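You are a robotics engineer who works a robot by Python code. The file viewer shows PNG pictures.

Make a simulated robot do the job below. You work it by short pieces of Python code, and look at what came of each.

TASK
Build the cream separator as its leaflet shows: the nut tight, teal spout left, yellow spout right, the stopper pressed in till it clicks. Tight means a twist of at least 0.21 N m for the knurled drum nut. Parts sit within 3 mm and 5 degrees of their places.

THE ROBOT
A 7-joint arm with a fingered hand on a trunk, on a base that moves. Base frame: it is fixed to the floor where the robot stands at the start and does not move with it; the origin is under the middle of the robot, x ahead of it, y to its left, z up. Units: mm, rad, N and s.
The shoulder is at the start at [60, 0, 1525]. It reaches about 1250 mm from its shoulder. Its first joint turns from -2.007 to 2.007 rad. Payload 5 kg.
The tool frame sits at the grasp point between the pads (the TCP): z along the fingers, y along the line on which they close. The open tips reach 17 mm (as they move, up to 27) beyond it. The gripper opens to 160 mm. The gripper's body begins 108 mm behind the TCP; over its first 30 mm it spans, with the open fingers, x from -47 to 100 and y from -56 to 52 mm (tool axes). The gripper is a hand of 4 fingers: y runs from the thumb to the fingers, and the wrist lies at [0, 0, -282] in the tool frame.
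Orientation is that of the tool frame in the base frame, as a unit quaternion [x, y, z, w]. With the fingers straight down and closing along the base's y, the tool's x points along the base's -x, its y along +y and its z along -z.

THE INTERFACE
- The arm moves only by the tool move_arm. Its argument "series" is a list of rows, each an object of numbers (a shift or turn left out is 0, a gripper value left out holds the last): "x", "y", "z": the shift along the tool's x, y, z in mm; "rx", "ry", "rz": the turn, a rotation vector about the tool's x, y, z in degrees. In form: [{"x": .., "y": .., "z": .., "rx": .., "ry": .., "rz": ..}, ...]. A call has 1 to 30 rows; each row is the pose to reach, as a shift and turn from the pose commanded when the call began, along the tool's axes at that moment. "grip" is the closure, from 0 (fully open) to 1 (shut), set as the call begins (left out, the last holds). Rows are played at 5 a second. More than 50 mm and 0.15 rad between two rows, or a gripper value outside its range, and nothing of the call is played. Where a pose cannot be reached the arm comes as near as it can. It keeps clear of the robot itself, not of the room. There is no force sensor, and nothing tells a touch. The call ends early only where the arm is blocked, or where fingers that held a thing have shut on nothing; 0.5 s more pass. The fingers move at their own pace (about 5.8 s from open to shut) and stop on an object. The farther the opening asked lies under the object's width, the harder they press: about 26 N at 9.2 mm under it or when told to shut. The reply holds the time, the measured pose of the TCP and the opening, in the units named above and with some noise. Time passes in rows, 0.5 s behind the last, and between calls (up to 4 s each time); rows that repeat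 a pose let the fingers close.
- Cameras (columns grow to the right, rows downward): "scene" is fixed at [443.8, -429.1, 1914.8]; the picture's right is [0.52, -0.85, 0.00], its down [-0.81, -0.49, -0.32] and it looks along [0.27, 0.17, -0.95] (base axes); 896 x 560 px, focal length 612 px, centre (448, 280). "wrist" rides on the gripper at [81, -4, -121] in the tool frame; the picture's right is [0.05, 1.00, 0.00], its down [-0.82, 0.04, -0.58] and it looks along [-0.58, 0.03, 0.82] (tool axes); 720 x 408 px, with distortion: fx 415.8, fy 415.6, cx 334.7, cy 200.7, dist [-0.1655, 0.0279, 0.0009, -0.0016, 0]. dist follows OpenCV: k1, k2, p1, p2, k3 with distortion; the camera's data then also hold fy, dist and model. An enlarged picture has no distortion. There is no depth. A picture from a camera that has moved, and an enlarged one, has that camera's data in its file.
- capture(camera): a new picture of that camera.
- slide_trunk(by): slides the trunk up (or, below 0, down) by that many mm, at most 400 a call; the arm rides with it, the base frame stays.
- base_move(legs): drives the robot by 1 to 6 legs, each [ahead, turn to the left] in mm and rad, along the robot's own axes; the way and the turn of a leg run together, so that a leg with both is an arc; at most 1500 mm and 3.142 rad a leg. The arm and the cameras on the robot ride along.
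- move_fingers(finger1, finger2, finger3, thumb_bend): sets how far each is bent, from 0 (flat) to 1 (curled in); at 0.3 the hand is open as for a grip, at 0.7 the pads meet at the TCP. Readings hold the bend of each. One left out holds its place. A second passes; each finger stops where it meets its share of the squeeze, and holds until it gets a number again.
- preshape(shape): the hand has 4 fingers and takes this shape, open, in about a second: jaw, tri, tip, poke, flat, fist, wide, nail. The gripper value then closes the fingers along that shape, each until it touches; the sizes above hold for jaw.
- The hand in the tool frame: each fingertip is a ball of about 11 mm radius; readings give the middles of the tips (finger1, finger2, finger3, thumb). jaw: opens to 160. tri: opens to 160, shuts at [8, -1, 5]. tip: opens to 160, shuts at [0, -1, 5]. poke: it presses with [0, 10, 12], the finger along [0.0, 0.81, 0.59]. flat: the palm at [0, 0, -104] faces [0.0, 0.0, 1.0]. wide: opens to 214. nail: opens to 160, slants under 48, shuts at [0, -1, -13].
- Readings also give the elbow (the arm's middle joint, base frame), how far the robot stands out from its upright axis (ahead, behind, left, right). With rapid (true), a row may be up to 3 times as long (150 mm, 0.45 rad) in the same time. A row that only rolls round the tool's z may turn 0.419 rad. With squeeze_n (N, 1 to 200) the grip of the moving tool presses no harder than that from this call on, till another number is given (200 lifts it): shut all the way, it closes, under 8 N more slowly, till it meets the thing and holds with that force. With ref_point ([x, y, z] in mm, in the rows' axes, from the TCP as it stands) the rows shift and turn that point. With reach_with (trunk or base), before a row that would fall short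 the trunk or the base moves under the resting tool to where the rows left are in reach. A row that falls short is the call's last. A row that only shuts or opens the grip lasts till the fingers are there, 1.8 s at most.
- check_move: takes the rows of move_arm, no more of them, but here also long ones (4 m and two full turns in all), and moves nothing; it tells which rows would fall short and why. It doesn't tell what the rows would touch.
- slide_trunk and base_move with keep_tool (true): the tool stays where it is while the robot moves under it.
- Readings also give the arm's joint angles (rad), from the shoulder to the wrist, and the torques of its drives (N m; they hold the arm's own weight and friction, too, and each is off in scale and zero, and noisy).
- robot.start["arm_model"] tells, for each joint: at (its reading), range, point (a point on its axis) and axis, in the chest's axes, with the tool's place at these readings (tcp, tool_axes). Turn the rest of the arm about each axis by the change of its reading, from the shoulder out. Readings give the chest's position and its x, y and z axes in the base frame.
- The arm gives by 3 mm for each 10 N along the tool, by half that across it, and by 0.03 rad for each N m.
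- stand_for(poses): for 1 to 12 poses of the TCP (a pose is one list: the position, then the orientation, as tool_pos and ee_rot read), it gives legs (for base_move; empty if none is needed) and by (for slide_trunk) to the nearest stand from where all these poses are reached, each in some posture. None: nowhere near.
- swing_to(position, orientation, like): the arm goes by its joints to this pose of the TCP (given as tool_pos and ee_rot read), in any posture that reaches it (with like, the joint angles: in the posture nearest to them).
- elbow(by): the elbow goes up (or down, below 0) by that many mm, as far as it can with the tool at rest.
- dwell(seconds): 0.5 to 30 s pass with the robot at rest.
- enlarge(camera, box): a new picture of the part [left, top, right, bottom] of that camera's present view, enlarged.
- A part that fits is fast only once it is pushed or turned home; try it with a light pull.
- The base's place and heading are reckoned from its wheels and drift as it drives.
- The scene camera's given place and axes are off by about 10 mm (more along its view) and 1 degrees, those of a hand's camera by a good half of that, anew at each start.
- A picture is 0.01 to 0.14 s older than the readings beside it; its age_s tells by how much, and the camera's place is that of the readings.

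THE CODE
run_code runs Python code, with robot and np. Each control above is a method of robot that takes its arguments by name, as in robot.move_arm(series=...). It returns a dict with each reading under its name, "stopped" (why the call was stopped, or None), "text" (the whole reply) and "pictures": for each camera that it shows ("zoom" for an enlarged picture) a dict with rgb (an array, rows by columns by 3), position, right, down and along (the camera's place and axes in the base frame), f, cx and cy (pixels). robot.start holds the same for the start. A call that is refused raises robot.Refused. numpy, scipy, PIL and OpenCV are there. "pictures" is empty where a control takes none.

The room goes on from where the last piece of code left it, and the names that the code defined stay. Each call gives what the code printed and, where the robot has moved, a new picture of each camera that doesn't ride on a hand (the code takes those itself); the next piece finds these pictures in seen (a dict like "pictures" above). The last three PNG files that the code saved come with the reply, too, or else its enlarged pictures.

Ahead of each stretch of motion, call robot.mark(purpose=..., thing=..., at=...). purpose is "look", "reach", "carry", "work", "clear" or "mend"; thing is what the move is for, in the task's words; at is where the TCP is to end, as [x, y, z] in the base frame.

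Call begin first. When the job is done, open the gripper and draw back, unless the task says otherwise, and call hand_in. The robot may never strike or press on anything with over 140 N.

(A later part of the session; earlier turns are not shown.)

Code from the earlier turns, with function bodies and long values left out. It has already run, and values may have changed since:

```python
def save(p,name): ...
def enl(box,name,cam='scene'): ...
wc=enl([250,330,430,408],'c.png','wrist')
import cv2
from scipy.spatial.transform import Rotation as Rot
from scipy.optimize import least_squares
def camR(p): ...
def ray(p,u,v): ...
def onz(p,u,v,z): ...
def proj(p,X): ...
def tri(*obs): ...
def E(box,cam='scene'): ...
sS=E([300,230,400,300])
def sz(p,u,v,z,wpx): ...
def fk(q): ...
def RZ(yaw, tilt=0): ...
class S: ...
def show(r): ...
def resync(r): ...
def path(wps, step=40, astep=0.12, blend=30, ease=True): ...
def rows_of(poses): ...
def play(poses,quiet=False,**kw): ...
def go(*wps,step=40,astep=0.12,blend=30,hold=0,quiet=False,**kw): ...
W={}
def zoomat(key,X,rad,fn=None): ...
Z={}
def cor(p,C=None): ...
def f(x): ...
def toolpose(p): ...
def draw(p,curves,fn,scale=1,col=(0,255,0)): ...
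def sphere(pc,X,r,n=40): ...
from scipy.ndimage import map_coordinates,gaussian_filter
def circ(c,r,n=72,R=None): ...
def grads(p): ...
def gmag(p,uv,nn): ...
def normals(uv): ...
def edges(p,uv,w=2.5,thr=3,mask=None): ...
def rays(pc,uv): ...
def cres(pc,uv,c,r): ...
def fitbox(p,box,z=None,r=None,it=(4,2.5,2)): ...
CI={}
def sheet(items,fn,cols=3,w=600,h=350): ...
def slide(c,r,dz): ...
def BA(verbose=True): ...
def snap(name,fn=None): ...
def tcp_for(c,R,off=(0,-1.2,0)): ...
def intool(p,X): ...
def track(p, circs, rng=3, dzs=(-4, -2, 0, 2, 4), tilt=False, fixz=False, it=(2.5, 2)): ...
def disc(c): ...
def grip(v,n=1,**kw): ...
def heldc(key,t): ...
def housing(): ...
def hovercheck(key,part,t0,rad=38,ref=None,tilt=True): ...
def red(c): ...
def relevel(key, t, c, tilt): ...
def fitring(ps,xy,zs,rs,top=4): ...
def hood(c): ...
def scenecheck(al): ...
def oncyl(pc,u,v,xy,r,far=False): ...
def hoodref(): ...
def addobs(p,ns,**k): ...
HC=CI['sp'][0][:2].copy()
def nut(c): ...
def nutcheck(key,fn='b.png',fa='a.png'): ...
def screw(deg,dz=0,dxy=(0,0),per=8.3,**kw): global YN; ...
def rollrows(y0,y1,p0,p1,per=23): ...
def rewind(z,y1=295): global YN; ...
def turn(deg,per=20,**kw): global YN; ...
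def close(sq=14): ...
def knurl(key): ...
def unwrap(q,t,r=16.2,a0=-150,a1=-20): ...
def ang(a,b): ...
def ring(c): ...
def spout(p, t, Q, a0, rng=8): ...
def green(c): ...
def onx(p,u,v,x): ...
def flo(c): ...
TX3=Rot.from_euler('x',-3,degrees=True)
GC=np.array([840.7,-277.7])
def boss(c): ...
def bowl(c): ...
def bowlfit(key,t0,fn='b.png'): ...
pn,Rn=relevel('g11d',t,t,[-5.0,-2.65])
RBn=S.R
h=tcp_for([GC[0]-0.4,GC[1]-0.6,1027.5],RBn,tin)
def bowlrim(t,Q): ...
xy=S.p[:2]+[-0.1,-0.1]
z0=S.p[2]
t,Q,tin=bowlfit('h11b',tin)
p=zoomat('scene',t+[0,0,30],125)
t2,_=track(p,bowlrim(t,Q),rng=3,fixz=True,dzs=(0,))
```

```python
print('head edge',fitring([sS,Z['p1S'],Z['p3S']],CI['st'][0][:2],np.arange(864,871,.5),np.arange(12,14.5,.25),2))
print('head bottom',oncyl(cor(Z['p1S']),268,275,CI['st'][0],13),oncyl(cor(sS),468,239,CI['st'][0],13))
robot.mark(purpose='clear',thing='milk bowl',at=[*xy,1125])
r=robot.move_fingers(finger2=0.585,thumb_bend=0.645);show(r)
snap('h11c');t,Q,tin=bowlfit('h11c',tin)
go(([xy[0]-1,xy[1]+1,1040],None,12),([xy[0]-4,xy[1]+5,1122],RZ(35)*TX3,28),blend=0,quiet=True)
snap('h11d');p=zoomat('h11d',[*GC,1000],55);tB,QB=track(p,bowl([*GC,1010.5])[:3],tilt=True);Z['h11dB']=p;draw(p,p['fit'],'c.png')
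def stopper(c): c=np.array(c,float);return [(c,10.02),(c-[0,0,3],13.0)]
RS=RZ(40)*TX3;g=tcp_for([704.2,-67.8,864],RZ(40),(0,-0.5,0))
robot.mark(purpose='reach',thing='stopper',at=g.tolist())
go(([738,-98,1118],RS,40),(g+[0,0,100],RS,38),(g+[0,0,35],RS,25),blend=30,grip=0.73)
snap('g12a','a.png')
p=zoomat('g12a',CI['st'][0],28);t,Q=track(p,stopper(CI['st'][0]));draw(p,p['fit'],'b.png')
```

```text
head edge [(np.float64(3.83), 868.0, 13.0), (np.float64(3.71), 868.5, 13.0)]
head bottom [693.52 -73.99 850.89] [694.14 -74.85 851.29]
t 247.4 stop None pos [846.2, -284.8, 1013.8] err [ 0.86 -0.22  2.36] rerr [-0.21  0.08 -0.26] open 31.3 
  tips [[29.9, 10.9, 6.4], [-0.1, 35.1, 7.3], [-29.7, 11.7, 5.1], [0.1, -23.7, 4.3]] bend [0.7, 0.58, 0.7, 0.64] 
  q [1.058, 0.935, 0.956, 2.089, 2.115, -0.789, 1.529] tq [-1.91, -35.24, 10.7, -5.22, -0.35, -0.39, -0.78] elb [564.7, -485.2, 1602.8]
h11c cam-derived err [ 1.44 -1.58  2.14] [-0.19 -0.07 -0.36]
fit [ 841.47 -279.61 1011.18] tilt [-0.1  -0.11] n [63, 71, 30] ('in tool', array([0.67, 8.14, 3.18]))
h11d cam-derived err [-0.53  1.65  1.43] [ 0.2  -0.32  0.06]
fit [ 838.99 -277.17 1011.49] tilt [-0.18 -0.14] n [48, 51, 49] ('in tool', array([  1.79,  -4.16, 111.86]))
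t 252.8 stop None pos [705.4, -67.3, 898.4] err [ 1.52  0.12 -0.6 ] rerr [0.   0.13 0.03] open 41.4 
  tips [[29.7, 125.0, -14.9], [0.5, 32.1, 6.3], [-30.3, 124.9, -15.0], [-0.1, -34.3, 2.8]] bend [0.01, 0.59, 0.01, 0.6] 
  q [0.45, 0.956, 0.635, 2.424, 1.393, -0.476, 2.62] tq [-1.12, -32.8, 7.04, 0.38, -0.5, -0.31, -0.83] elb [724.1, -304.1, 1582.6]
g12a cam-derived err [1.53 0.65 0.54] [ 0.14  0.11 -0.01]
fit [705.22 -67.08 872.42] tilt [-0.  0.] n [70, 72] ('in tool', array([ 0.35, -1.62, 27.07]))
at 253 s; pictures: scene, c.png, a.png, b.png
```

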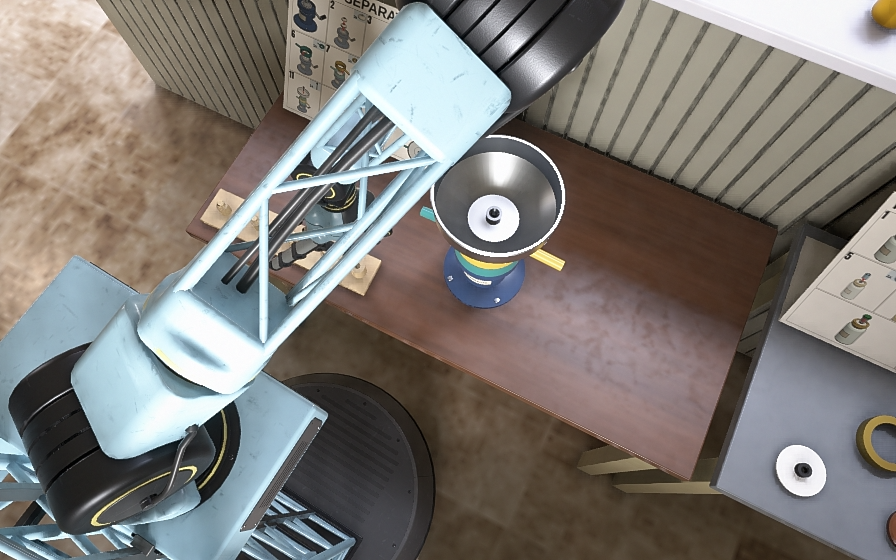

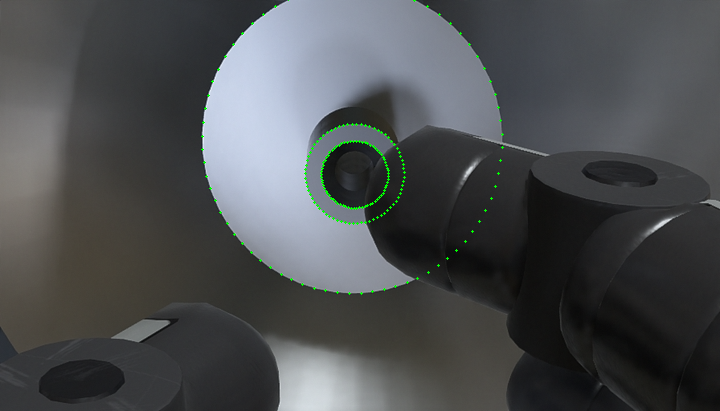

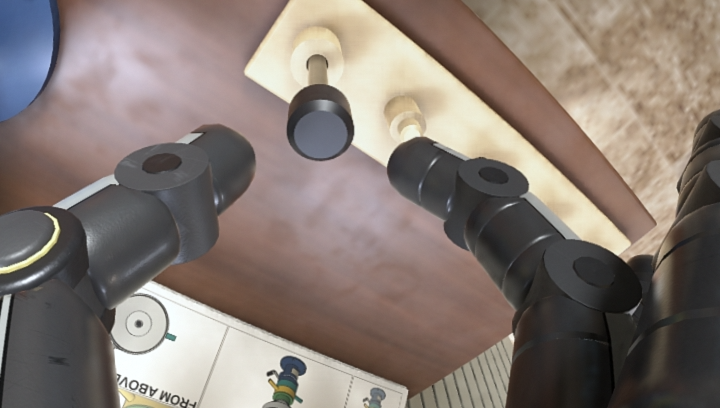

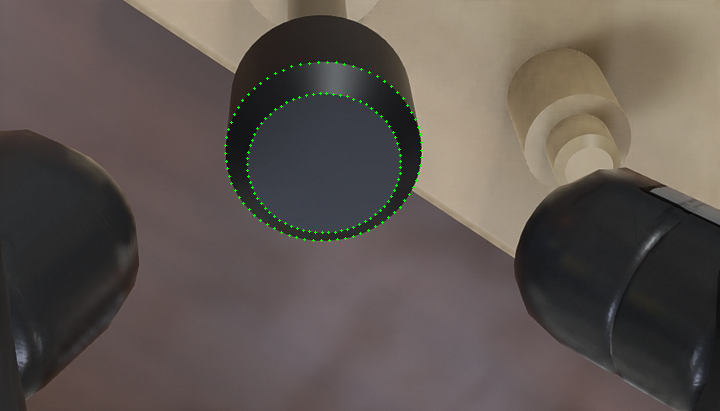

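```python
ps_=zoomat('scene',[*GC,1005],55);tBs,_=track(ps_,bowl([*GC,1010.3])[:3],fixz=True,dzs=(0,))
pn=S.p+S.R.apply(intool(p,t)-[0.1,0.0,-5.7])
go((pn,None,13),quiet=True)
snap('g12b');p=zoomat('g12b',CI['st'][0],28);t,Q=track(p,stopper(t));assert abs(intool(p,t)[0])<1.2
grip(1,n=3,squeeze_n=24)
robot.mark(purpose='carry',thing='stopper',at=[*GC,1105])
go((S.p+[0,0,45],None,10))
snap('g12c','a.png')
p=zoomat('g12c',heldc('g12c',[0,0,0]),28);t,Q=track(p,stopper(heldc('g12c',[0,0,-5.7])),tilt=True);draw(p,p['fit'],'b.png')
q=E([250,40,390,135],'wrist');q['key']='g12c';save(q,'c.png');Z['g12cR']=q
```

```text
fit [ 840.22 -277.83 1010.3 ] tilt [ 0. -0.] n [70, 72, 72] 
g12b cam-derived err [-0.3   1.31  0.59] [ 0.09  0.21 -0.03]
fit [703.58 -66.58 872.18] tilt [-0.  0.] n [71, 71] ('in tool', array([ 0.06, -0.15, -5.41]))
t 256.1 stop None pos [705.6, -67.4, 866.4] err [1.97 0.11 0.21] rerr [0.   0.13 0.03] open 20.7 
  tips [[30.1, 106.1, -0.8], [0.2, 19.7, 5.2], [-29.5, 102.8, 0.9], [0.0, -22.8, 4.7]] bend [0.17, 0.66, 0.2, 0.64] 
  q [0.447, 1.042, 0.614, 2.396, 1.276, -0.506, 2.7] tq [-1.65, -34.93, 7.51, 0.95, -0.49, -0.22, -0.87] elb [746.4, -309.5, 1547.4]
t 257.6 stop None pos [704.3, -66.9, 911.0] err [ 0.67  0.61 -0.19] rerr [0.   0.13 0.03] open 20.7 
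  tips [[30.2, 94.4, 4.7], [0.2, 19.7, 5.2], [-30.9, 95.4, 3.9], [0.0, -22.8, 4.7]] bend [0.27, 0.66, 0.27, 0.64] 
  q [0.452, 0.922, 0.642, 2.436, 1.436, -0.461, 2.59] tq [-1.56, -32.38, 6.9, -0.85, -0.45, -0.34, -0.89] elb [714.3, -299.7, 1601.6]
g12c cam-derived err [ 1.21  0.19 -0.02] [ 0.13  0.06 -0.13]
fit [705.15 -67.92 918.  ] tilt [0.1  0.26] n [71, 56] ('in tool', array([ 0.15, -0.29, -6.86]))
at 258 s; pictures: scene, a.png, b.png, c.png
```

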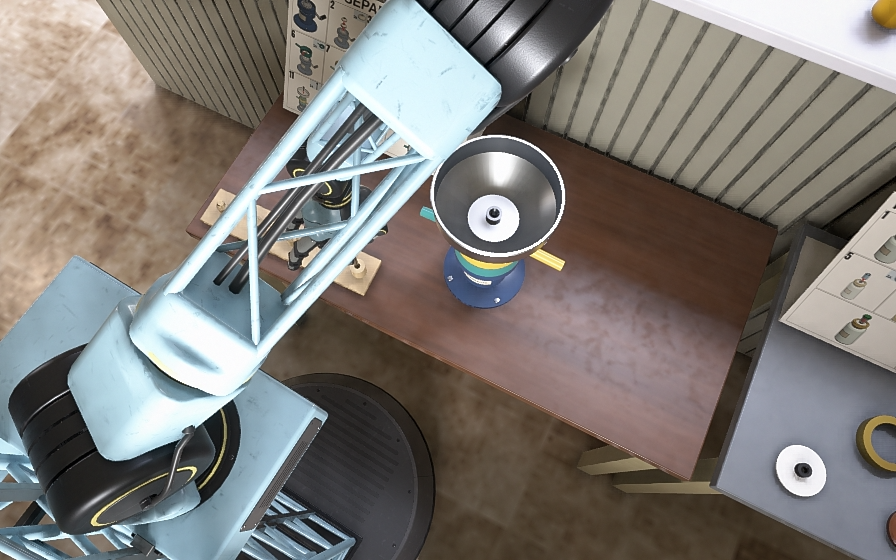

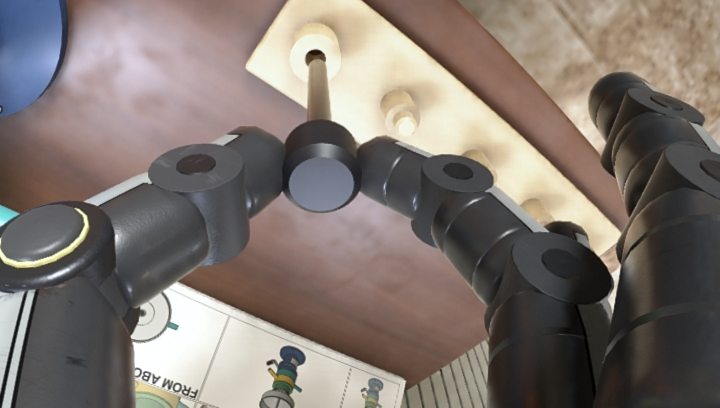

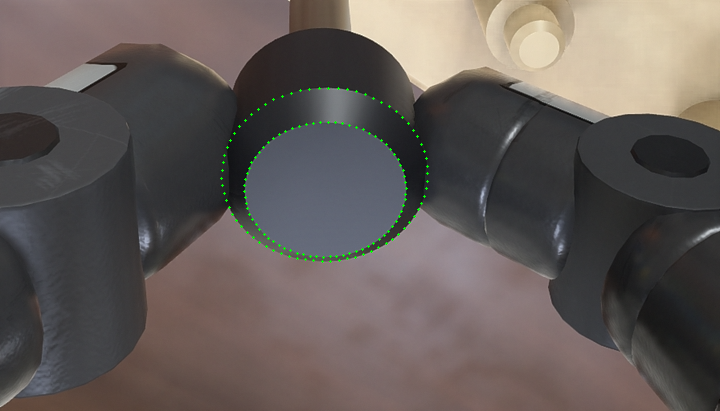

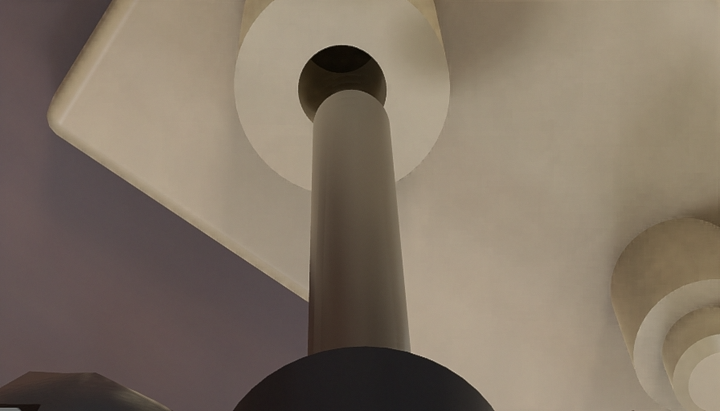

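```python
def rodfit(qs,top,d0=(0,0),r0=5.0,srange=(30,108),free_r=False):
    x=np.array([d0[0],d0[1],r0],float)
    def lines(pc,x):
        d=np.array([x[0],x[1],-100.]);d/=np.linalg.norm(d);A=top+np.outer(np.linspace(*srange,40),d);n=np.cross(d,A[20]-pc['position']);n/=np.linalg.norm(n)
        return [proj(pc,A+s*x[2]*n) for s in(1,-1)]
    for w in (12,4,2):
        ob=[]
        for q in qs:
            pc=cor(q);es=[]
            for uv in lines(pc,x):
                dd=uv[-1]-uv[0];nn=np.array([dd[1],-dd[0]])/np.linalg.norm(dd);s=np.arange(-w,w+.01,.125);pp=uv[:,None]+s[None,:,None]*nn;g=gaussian_filter(gmag(q,pp,np.broadcast_to(nn,pp.shape)),(0,3),mode='nearest');i=g.argmax(1);ok=(i>0)&(i<len(s)-1)&(g.max(1)>2);es.append(pp[np.arange(40),i][ok])
            ob.append((pc,rays(pc,np.vstack(es))))
        def f(x):
            d=np.array([x[0],x[1],-100.]);res=[]
            for pc,D in ob:
                n=np.cross(D,d);n/=np.linalg.norm(n,axis=1)[:,None];res.append(np.abs(n@(top-pc['position']))-x[2])
            return np.r_[np.concatenate(res),(x[2]-r0)*(0 if free_r else 100)]
        x=least_squares(f,x,loss='soft_l1',f_scale=0.05).x
    for q in qs: q['fit']=lines(cor(q),x)
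    print('rod lean per 100',x[:2],'r',x[2]);return x
x=rodfit([q],t,free_r=True);x=rodfit([q],t)
print('end',t[2]-oncyl(cor(q),351,89.5,t[:2],5)[2],t[2]-oncyl(cor(q),351,89.5,t[:2]+x[:2]*1.15,5)[2])
c,_=track(q,[CI['sh']],fixz=True,dzs=(0,));rr=fitring([q],c[:2],[c[2]],np.arange(5,7.5,.05),1);print(rr);print('holder floor',oncyl(cor(q),342,72,c,rr[0][2],far=True))
print('seat floor',oncyl(cor(Z['g11aP']),348,192,[1086.25,-609.71],5.25,far=True));save(np.clip(cv2.resize(Z['g11aP']['rgb'][140:270,270:430],None,fx=4,fy=4,interpolation=cv2.INTER_CUBIC)*2.0,0,255).astype(np.uint8),'a.png')
```

```text
rod lean per 100 [0.11 0.83] r 5.032309086966905
rod lean per 100 [-0.28  0.46] r 5.000009776379952
end 115.68867383627526 115.9314424770721
fit [706.02 -67.63 782.88] tilt [-0.  0.] n [44] ('in tool', array([ -0.63,  -8.02, 128.04]))
[(np.float64(3.35), 782.8826885754178, 6.299999999999995)]
holder floor [710.51 -63.21 752.3 ]
seat floor [1090.48 -606.6   750.94]
at 258 s; pictures: a.png
```

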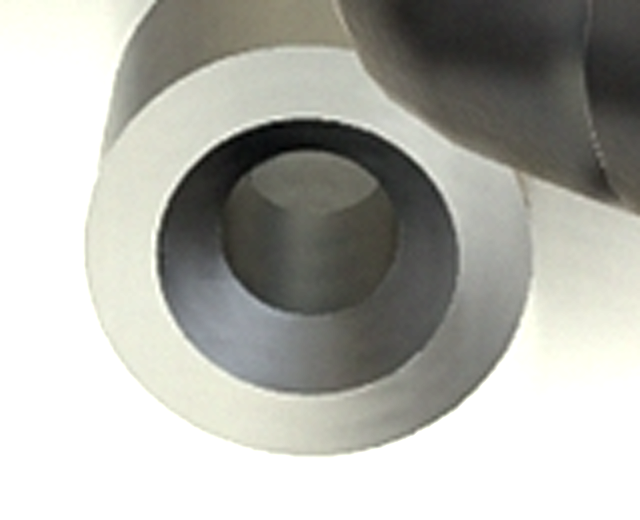

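```python
tin=intool(p,t);BC=np.array([840.2,-277.8]);h=tcp_for([BC[0]-0.4,BC[1]-0.6,1138],RS,tin)
go(([722,-85,1214],None,38),([h[0],h[1],1214],None,36),(h,None,20),blend=35)
def stopcheck(key,srange=(32,108)):
    snap(key,'a.png')
    p=zoomat(key,heldc(key,[0,0,0]),28);t,Q=track(p,stopper(heldc(key,tin)),rng=5,dzs=(-8,-6,-4,-2,0,2))
    q=E([225,10,410,135],'wrist');q['key']=key;x=rodfit([q],t,srange=srange);f1=q['fit'];c,_=track(q,bowl([*BC,1010.5])[:3]);draw(q,f1+q['fit'],'b.png');Z[key+'R']=q
    print('head-boss',t-c,'tip-boss',t[:2]+x[:2]*1.17-c[:2]);return t,x,c
t,x,c=stopcheck('h12')
p=zoomat('scene',[*BC,1065],75);x2=rodfit([p],t,srange=(70,110));draw(p,p['fit'],'c.png');x3=rodfit([p,Z['h12R']],t,srange=(65,110))
```

```text
t 262.1 stop None pos [839.8, -277.5, 1130.7] err [ 0.3   0.31 -0.46] rerr [0.11 0.17 0.03] open 20.7 
  tips [[30.2, 94.4, 4.7], [0.2, 19.7, 5.2], [-30.9, 95.4, 3.9], [0.0, -22.8, 4.7]] bend [0.27, 0.66, 0.27, 0.64] 
  q [1.18, 0.785, 1.178, 2.11, 2.258, -0.944, 1.393] tq [-2.22, -30.58, 10.77, -8.74, -0.42, -0.46, -0.86] elb [503.9, -460.6, 1665.9]
h12 cam-derived err [ 0.17 -0.67  0.15] [ 0.08  0.17 -0.09]
fit [ 840.08 -278.99 1137.92] tilt [0. 0.] n [71, 49] ('in tool', array([ 0.02, -0.29, -6.64]))
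rod lean per 100 [-0.62  0.12] r 4.9999956352844945
fit [ 840.58 -278.84 1010.78] tilt [-0.  0.] n [55, 55, 47] ('in tool', array([ -0.65,  -7.53, 120.29]))
head-boss [ -0.5   -0.15 127.14] tip-boss [-1.23 -0.01]
rod lean per 100 [3.82 3.1 ] r 4.99999872509858
rod lean per 100 [1.4  2.31] r 4.9999742279498856
at 262 s; pictures: scene, a.png, b.png, c.png
```

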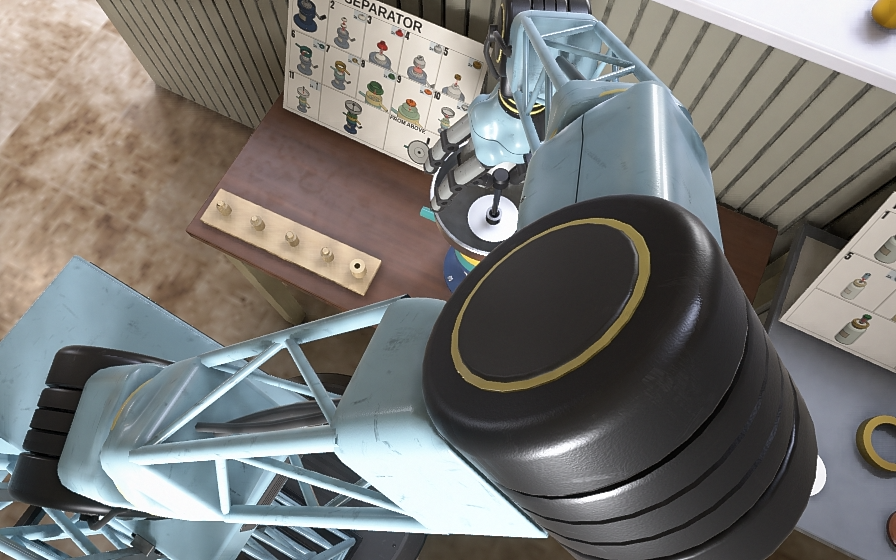

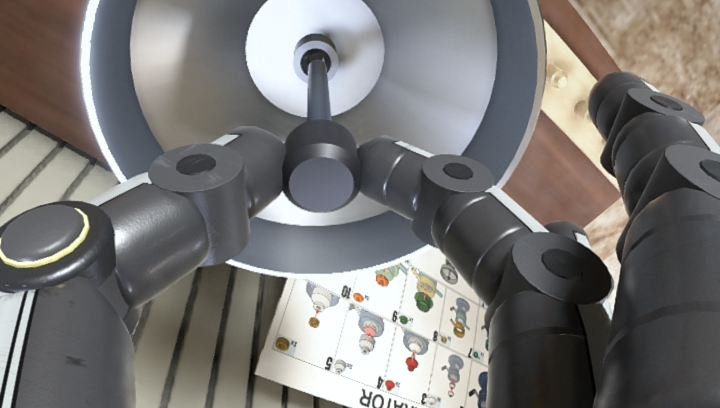

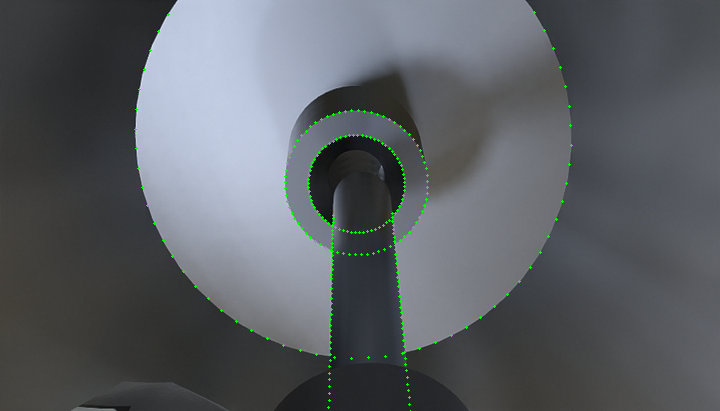

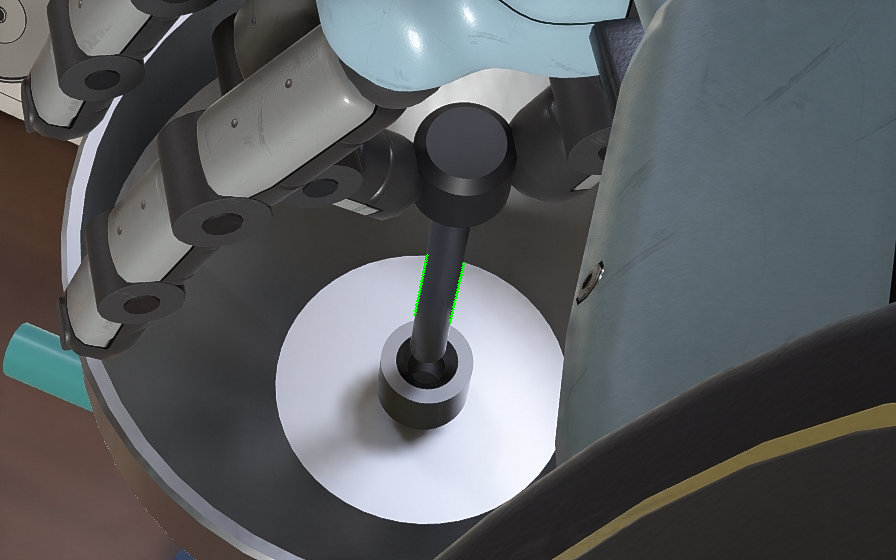

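```python
xy=S.p[:2]+[0.7,0.1];z0=S.p[2]
go(([*xy,z0-8],None,5),([*xy,z0-21],None,3.5),blend=0)
t,x,c=stopcheck('h12b',(32,95))
```

```text
t 263.9 stop None pos [840.7, -276.4, 1110.3] err [0.5  1.31 0.14] rerr [-0.04  0.24  0.03] open 20.7 
  tips [[30.2, 94.4, 4.7], [0.2, 19.7, 5.2], [-30.9, 95.4, 3.9], [0.0, -22.8, 4.7]] bend [0.27, 0.66, 0.27, 0.64] 
  q [1.154, 0.806, 1.138, 2.115, 2.225, -0.915, 1.414] tq [-1.63, -31.32, 10.7, -9.07, -0.48, -0.46, -0.9] elb [514.7, -465.0, 1657.5]
h12b cam-derived err [-0.62  1.03  0.46] [ 0.09  0.17 -0.1 ]
fit [ 840.01 -277.16 1117.2 ] tilt [0. 0.] n [66, 51] ('in tool', array([-0.01, -0.28, -6.61]))
rod lean per 100 [-0.87 -0.24] r 4.999990403857615
fit [ 839.84 -277.13 1010.62] tilt [-0.  0.] n [57, 55, 46] ('in tool', array([-0.05, -6.05, 99.82]))
head-boss [  0.17  -0.04 106.58] tip-boss [-0.85 -0.32]
at 264 s; pictures: scene, a.png, b.png
```

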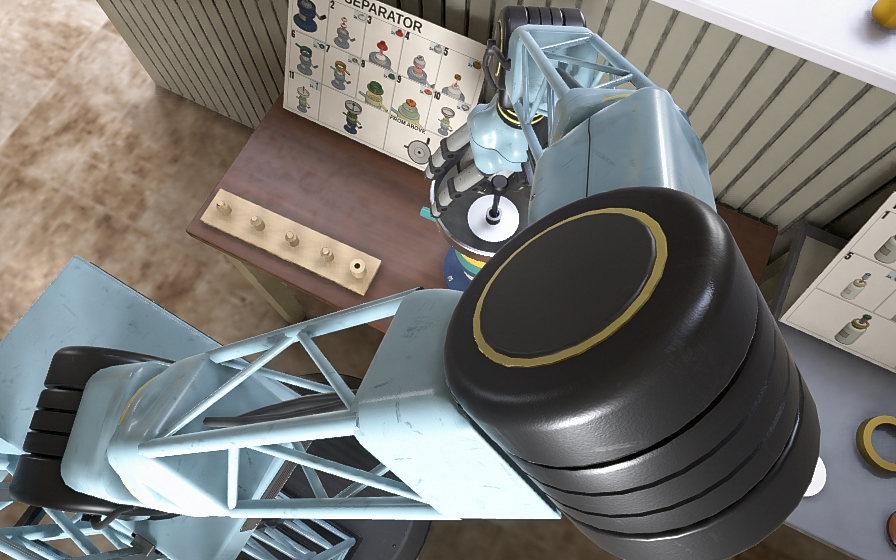

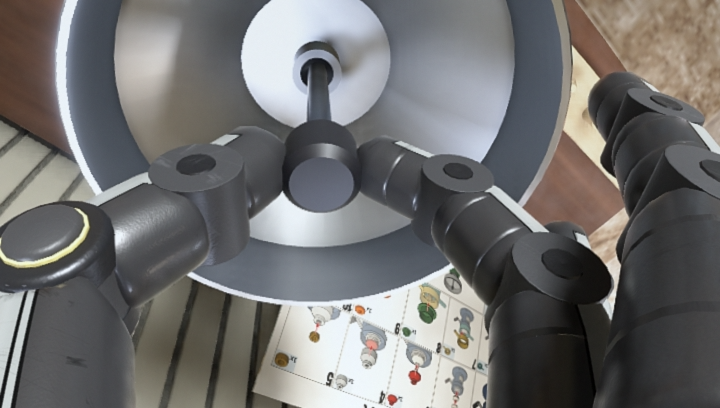

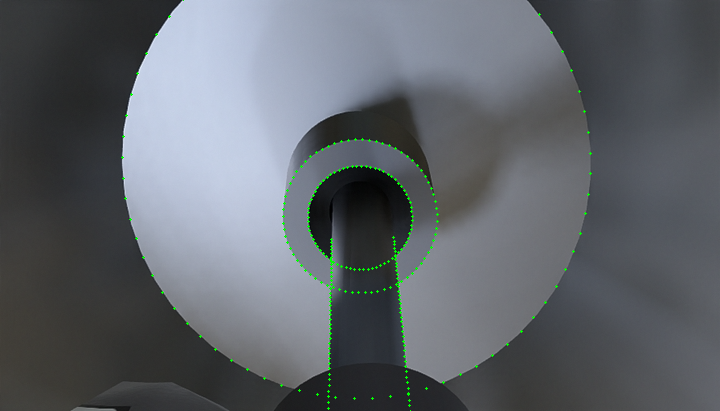

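```python
robot.mark(purpose='work',thing='stopper',at=[*xy,1104])
z1=S.p[2]
go(([*xy,z1-11],None,2.5))
t,x,c=stopcheck('h12c',(32,90))
```

```text
t 265.3 stop None pos [840.9, -275.7, 1103.6] err [0.7  2.01 4.44] rerr [0.   0.13 0.03] open 21.3 
  tips [[30.2, 94.4, 4.7], [0.2, 19.7, 5.2], [-30.9, 95.4, 3.9], [0.4, -22.0, 2.8]] bend [0.27, 0.66, 0.27, 0.64] 
  q [1.143, 0.815, 1.122, 2.117, 2.211, -0.902, 1.421] tq [-2.39, -28.0, 7.92, -6.07, -0.61, 0.03, -0.84] elb [519.3, -467.2, 1655.0]
h12c cam-derived err [-0.41  0.07  4.27] [ 0.02  0.09 -0.04]
fit [ 839.98 -277.91 1110.71] tilt [-0.  0.] n [71, 58] ('in tool', array([ 0.03,  0.06, -7.28]))
rod lean per 100 [-0.57 -0.44] r 4.999992941301221
fit [ 839.76 -278.   1010.44] tilt [-0.  0.] n [58, 56, 47] ('in tool', array([ 0.16, -5.25, 92.85]))
head-boss [  0.22   0.09 100.27] tip-boss [-0.44 -0.42]
at 265 s; pictures: scene, a.png, b.png
```

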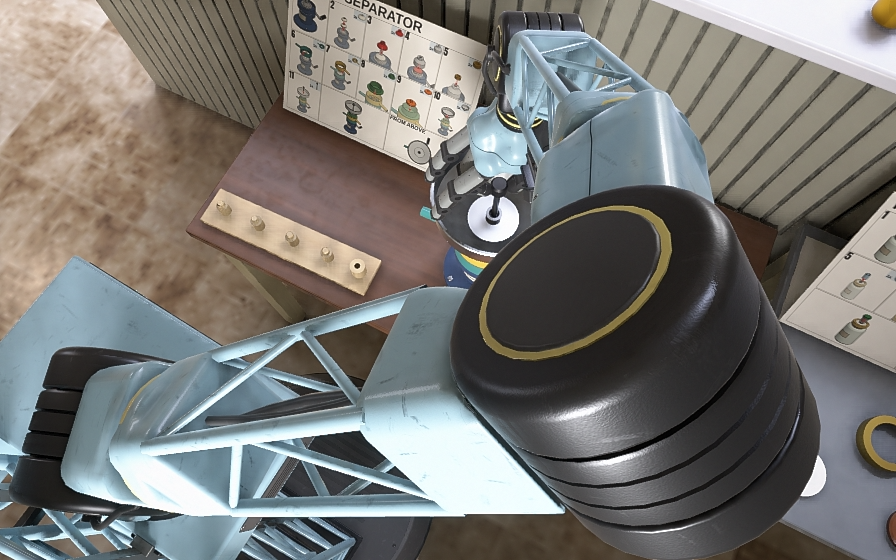

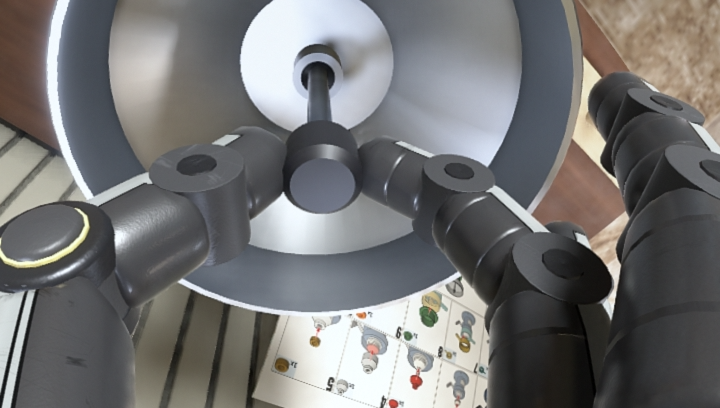

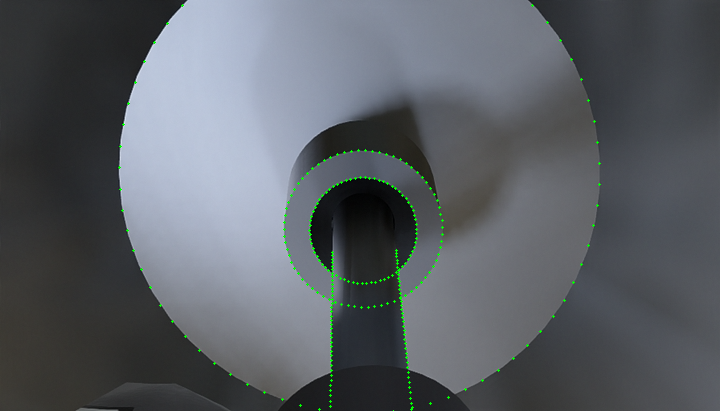

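```python
go(([*xy,z1-14.5],None,2))
t,x,c=stopcheck('h12d',(32,90));c_down=c.copy();slip=-6.61-intool(W['h12d'],t)[2];print('slip',slip)
ps0=zoomat('scene',[*BC,1005],55);b0,_=track(ps0,bowl([*BC,1010.3])[:3],fixz=True,dzs=(0,))
zn=z1-(106.58-(t-c)[2])-max(0,slip-0.7)+0.3;print('neutral',zn)
go(([*xy,zn+3.0],None,3))
t,x,c=stopcheck('h12e',(32,90))
ps1=zoomat('scene',[*BC,1005],55);b1,_=track(ps1,bowl([*BC,1010.3])[:3],fixz=True,dzs=(0,));print('bowl rise by scene',(b1-b0)[0]*(1914-1010)/396)
```

```text
t 266.0 stop None pos [840.9, -276.8, 1101.6] err [0.7  0.91 5.94] rerr [-0.06 -0.02  0.13] open 21.9 
  tips [[30.2, 94.4, 4.7], [0.2, 19.7, 5.2], [-30.9, 95.4, 3.9], [0.4, -22.0, 2.8]] bend [0.27, 0.66, 0.27, 0.64] 
  q [1.143, 0.815, 1.121, 2.117, 2.21, -0.901, 1.422] tq [-2.27, -24.99, 5.87, -4.62, -0.71, 0.16, -0.85] elb [519.1, -468.2, 1654.9]
h12d cam-derived err [-0.74 -0.1   7.11] [ 0.11 -0.07  0.02]
fit [ 839.43 -277.98 1110.77] tilt [-0.  0.] n [71, 57] ('in tool', array([ 0.11,  0.3 , -7.99]))
rod lean per 100 [-0.53 -0.46] r 4.99998465298454
fit [ 839.43 -277.89 1010.48] tilt [-0. -0.] n [58, 56, 47] ('in tool', array([ 0.27, -4.94, 92.17]))
head-boss [  0.    -0.1  100.29] tip-boss [-0.62 -0.63]
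slip 1.377015638469273
fit [ 840.11 -277.62 1010.3 ] tilt [ 0. -0.] n [59, 57, 65] 
neutral 1103.4982267110577
t 267.4 stop None pos [841.6, -276.3, 1106.0] err [ 1.4   1.41 -0.5 ] rerr [0.07 0.27 0.14] open 21.3 
  tips [[30.2, 94.4, 4.7], [0.2, 19.7, 5.2], [-30.9, 95.4, 3.9], [0.4, -22.0, 2.8]] bend [0.27, 0.66, 0.27, 0.64] 
  q [1.152, 0.819, 1.138, 2.115, 2.21, -0.916, 1.424] tq [-1.78, -32.89, 11.51, -9.15, -0.39, -0.49, -0.87] elb [515.1, -471.7, 1653.4]
h12e cam-derived err [ 0.93  1.69 -0.38] [0.14 0.13 0.03]
fit [ 841.31 -276.44 1112.98] tilt [0. 0.] n [71, 50] ('in tool', array([ 0.13, -0.05, -6.87]))
rod lean per 100 [-0.36 -0.09] r 4.9999874318142465
fit [ 841.4  -276.04 1012.66] tilt [0. 0.] n [59, 56, 47] ('in tool', array([-0.21, -5.4 , 93.31]))
head-boss [ -0.09  -0.4  100.33] tip-boss [-0.51 -0.5 ]
fit [ 841.45 -276.72 1010.3 ] tilt [ 0. -0.] n [59, 57, 65] 
bowl rise by scene 3.048574220857568
at 267 s; pictures: scene, a.png, b.png
```

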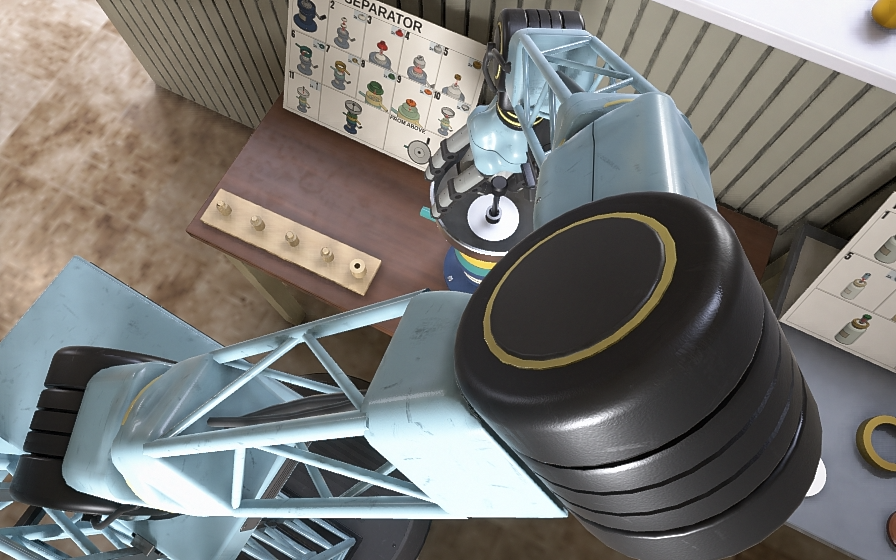

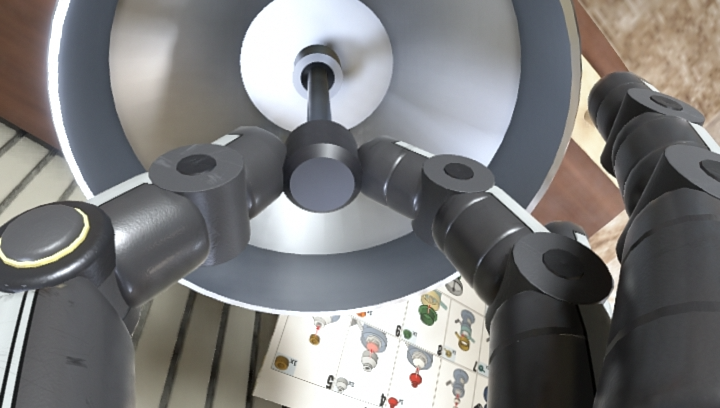

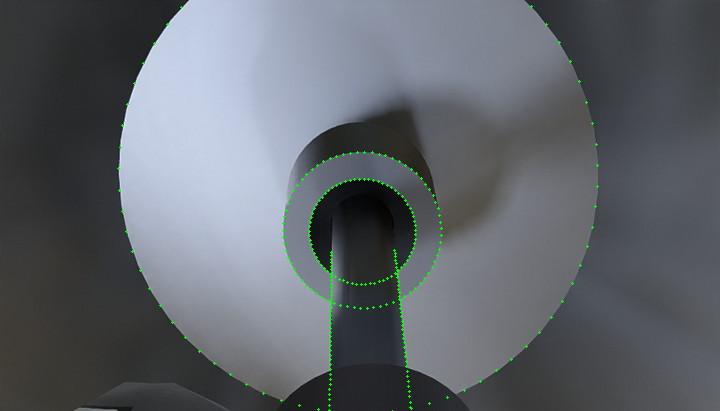

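```python
go(([*xy,zn-0.5],None,2))
t,x,c=stopcheck('h12f',(32,90));assert c[2]<1012
robot.mark(purpose='clear',thing='stopper',at=[730,-590,1150])
p0=S.p.copy()
ps=[(S.p,S.R)]*3+path([(p0+[0,0,55],None,16),([730,-590,1150],RZ(68),40)],blend=22)
play(ps,grip=0,squeeze_n=200)
snap('end','a.png')
pw=zoomat('end',[*HC,975],150,'b.png')
p=zoomat('scene',[*HC,990],150,'c.png')
```

```text
t 268.1 stop None pos [841.3, -277.4, 1104.0] err [1.1  0.31 1.  ] rerr [0.04 0.02 0.02] open 21.4 
  tips [[30.2, 94.4, 4.7], [0.2, 19.7, 5.2], [-30.9, 95.4, 3.9], [0.4, -22.0, 2.8]] bend [0.27, 0.66, 0.27, 0.64] 
  q [1.148, 0.822, 1.133, 2.117, 2.204, -0.913, 1.428] tq [-2.19, -31.15, 10.28, -7.83, -0.54, -0.22, -0.89] elb [518.3, -470.1, 1653.8]
h12f cam-derived err [0.52 0.59 0.16] [0.1  0.05 0.02]
fit [ 840.86 -277.47 1110.18] tilt [-0.  0.] n [71, 49] ('in tool', array([ 0.11,  0.02, -7.03]))
rod lean per 100 [-0.36 -0.29] r 4.999986271937935
fit [ 840.92 -277.34 1009.88] tilt [-0. -0.] n [59, 56, 47] ('in tool', array([ 0.03, -5.36, 93.12]))
head-boss [ -0.06  -0.13 100.3 ] tip-boss [-0.48 -0.47]
t 274.5 stop None pos [731.1, -589.9, 1149.1] err [ 1.1  0.1 -0.9] rerr [ 0.1  -0.35  0.24] open 159.6 
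  tips [[30.2, 124.2, -13.4], [-0.4, 89.6, 6.0], [-30.1, 123.8, -14.9], [-0.6, -92.5, 4.1]] bend [0.02, 0.3, 0.01, 0.3] 
  q [1.73, 0.932, 1.276, 1.95, 2.119, -1.114, 0.377] tq [-1.48, -34.78, 13.2, -8.48, -0.6, -0.5, -0.87] elb [306.1, -551.7, 1611.9]
end cam-derived err [0.14 0.23 0.26] [ 0.11 -0.24  0.13]
at 274 s; pictures: scene, a.png, b.png, c.png
```

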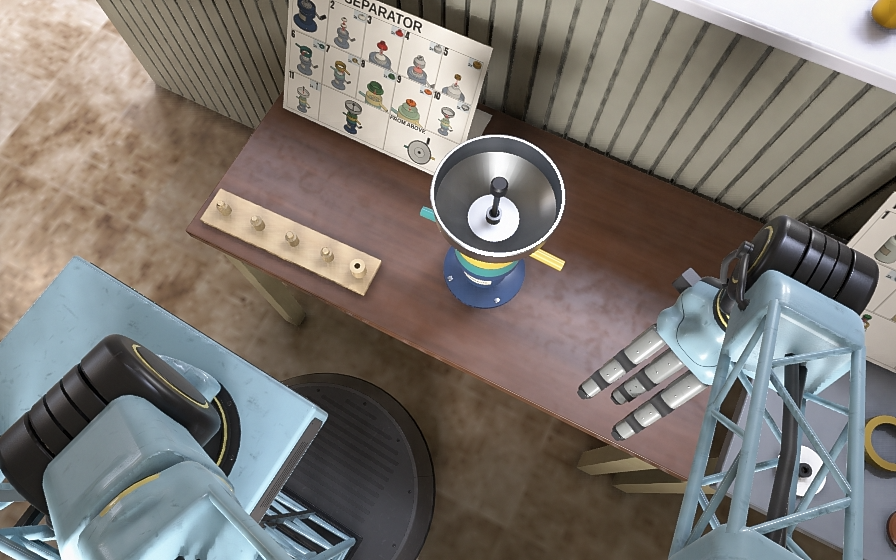

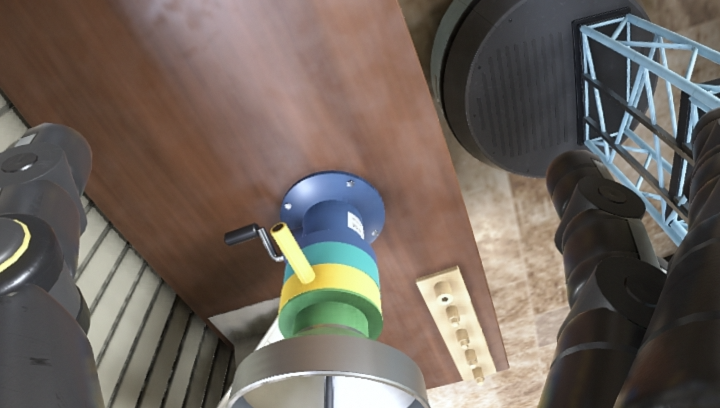

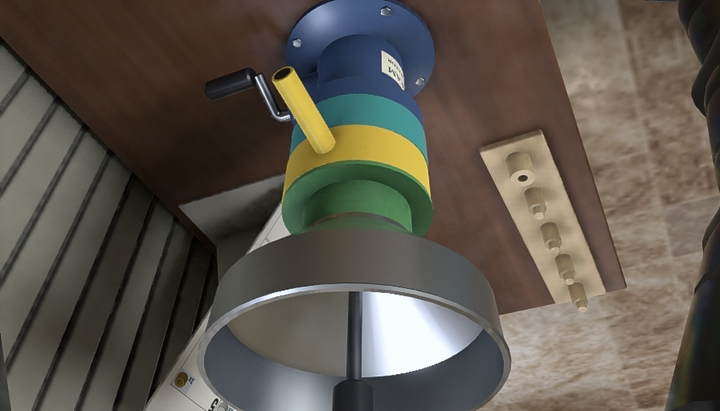

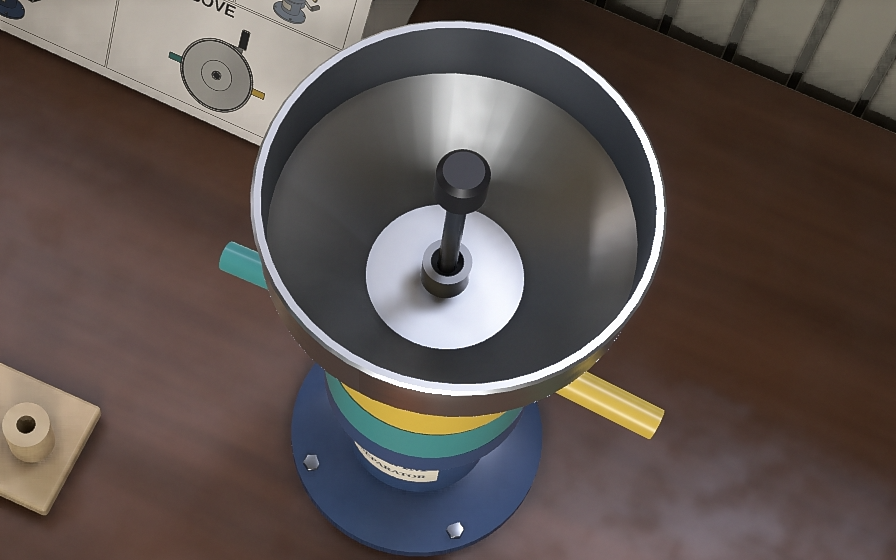

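```python
q=zoomat('scene',[*BC,1005],55);b,_=track(q,bowl([*BC,1010.3])[:3],fixz=True,dzs=(0,))
q=zoomat('scene',[*BC,1105],45);s_,_=track(q,stopper([*BC,1110.6]),fixz=True,dzs=(0,));print('off axis',b[:2]-HC,s_[:2]-HC)
spout(zoomat('scene',[HC[0]-8,HC[1]+110,890],50),np.array([840.5,-277.3,914.6]),Rot.identity(),94.5)
spout(zoomat('scene',[HC[0]+8,HC[1]-105,930],50),np.array([841.4,-277.6,952.6]),Rot.identity(),274.5)
q=zoomat('end',[HC[0]-15,HC[1]-50,940],70);save(q['rgb'][::-1,::-1].copy(),'a.png')
```

```text
fit [ 840.59 -277.62 1010.3 ] tilt [ 0. -0.] n [60, 57, 67] 
fit [ 840.54 -277.63 1110.6 ] tilt [-0.  0.] n [70, 68] 
off axis [0.07 0.09] [0.01 0.08]
spout 94.3 4.09
spout 274.3 6.15
at 274 s; pictures: a.png
```

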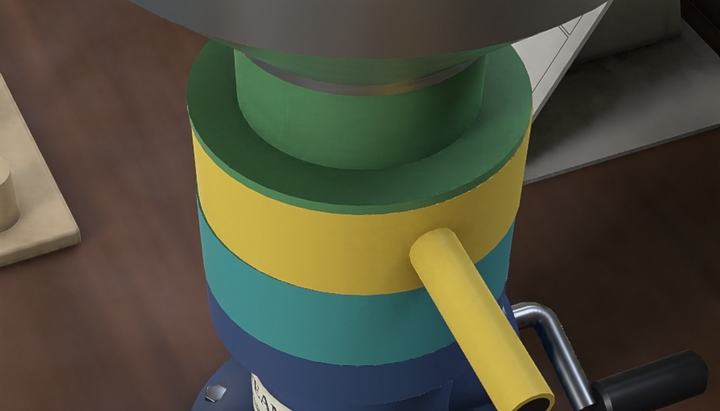

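Request:
hand_in()

```text
Handed in.
```

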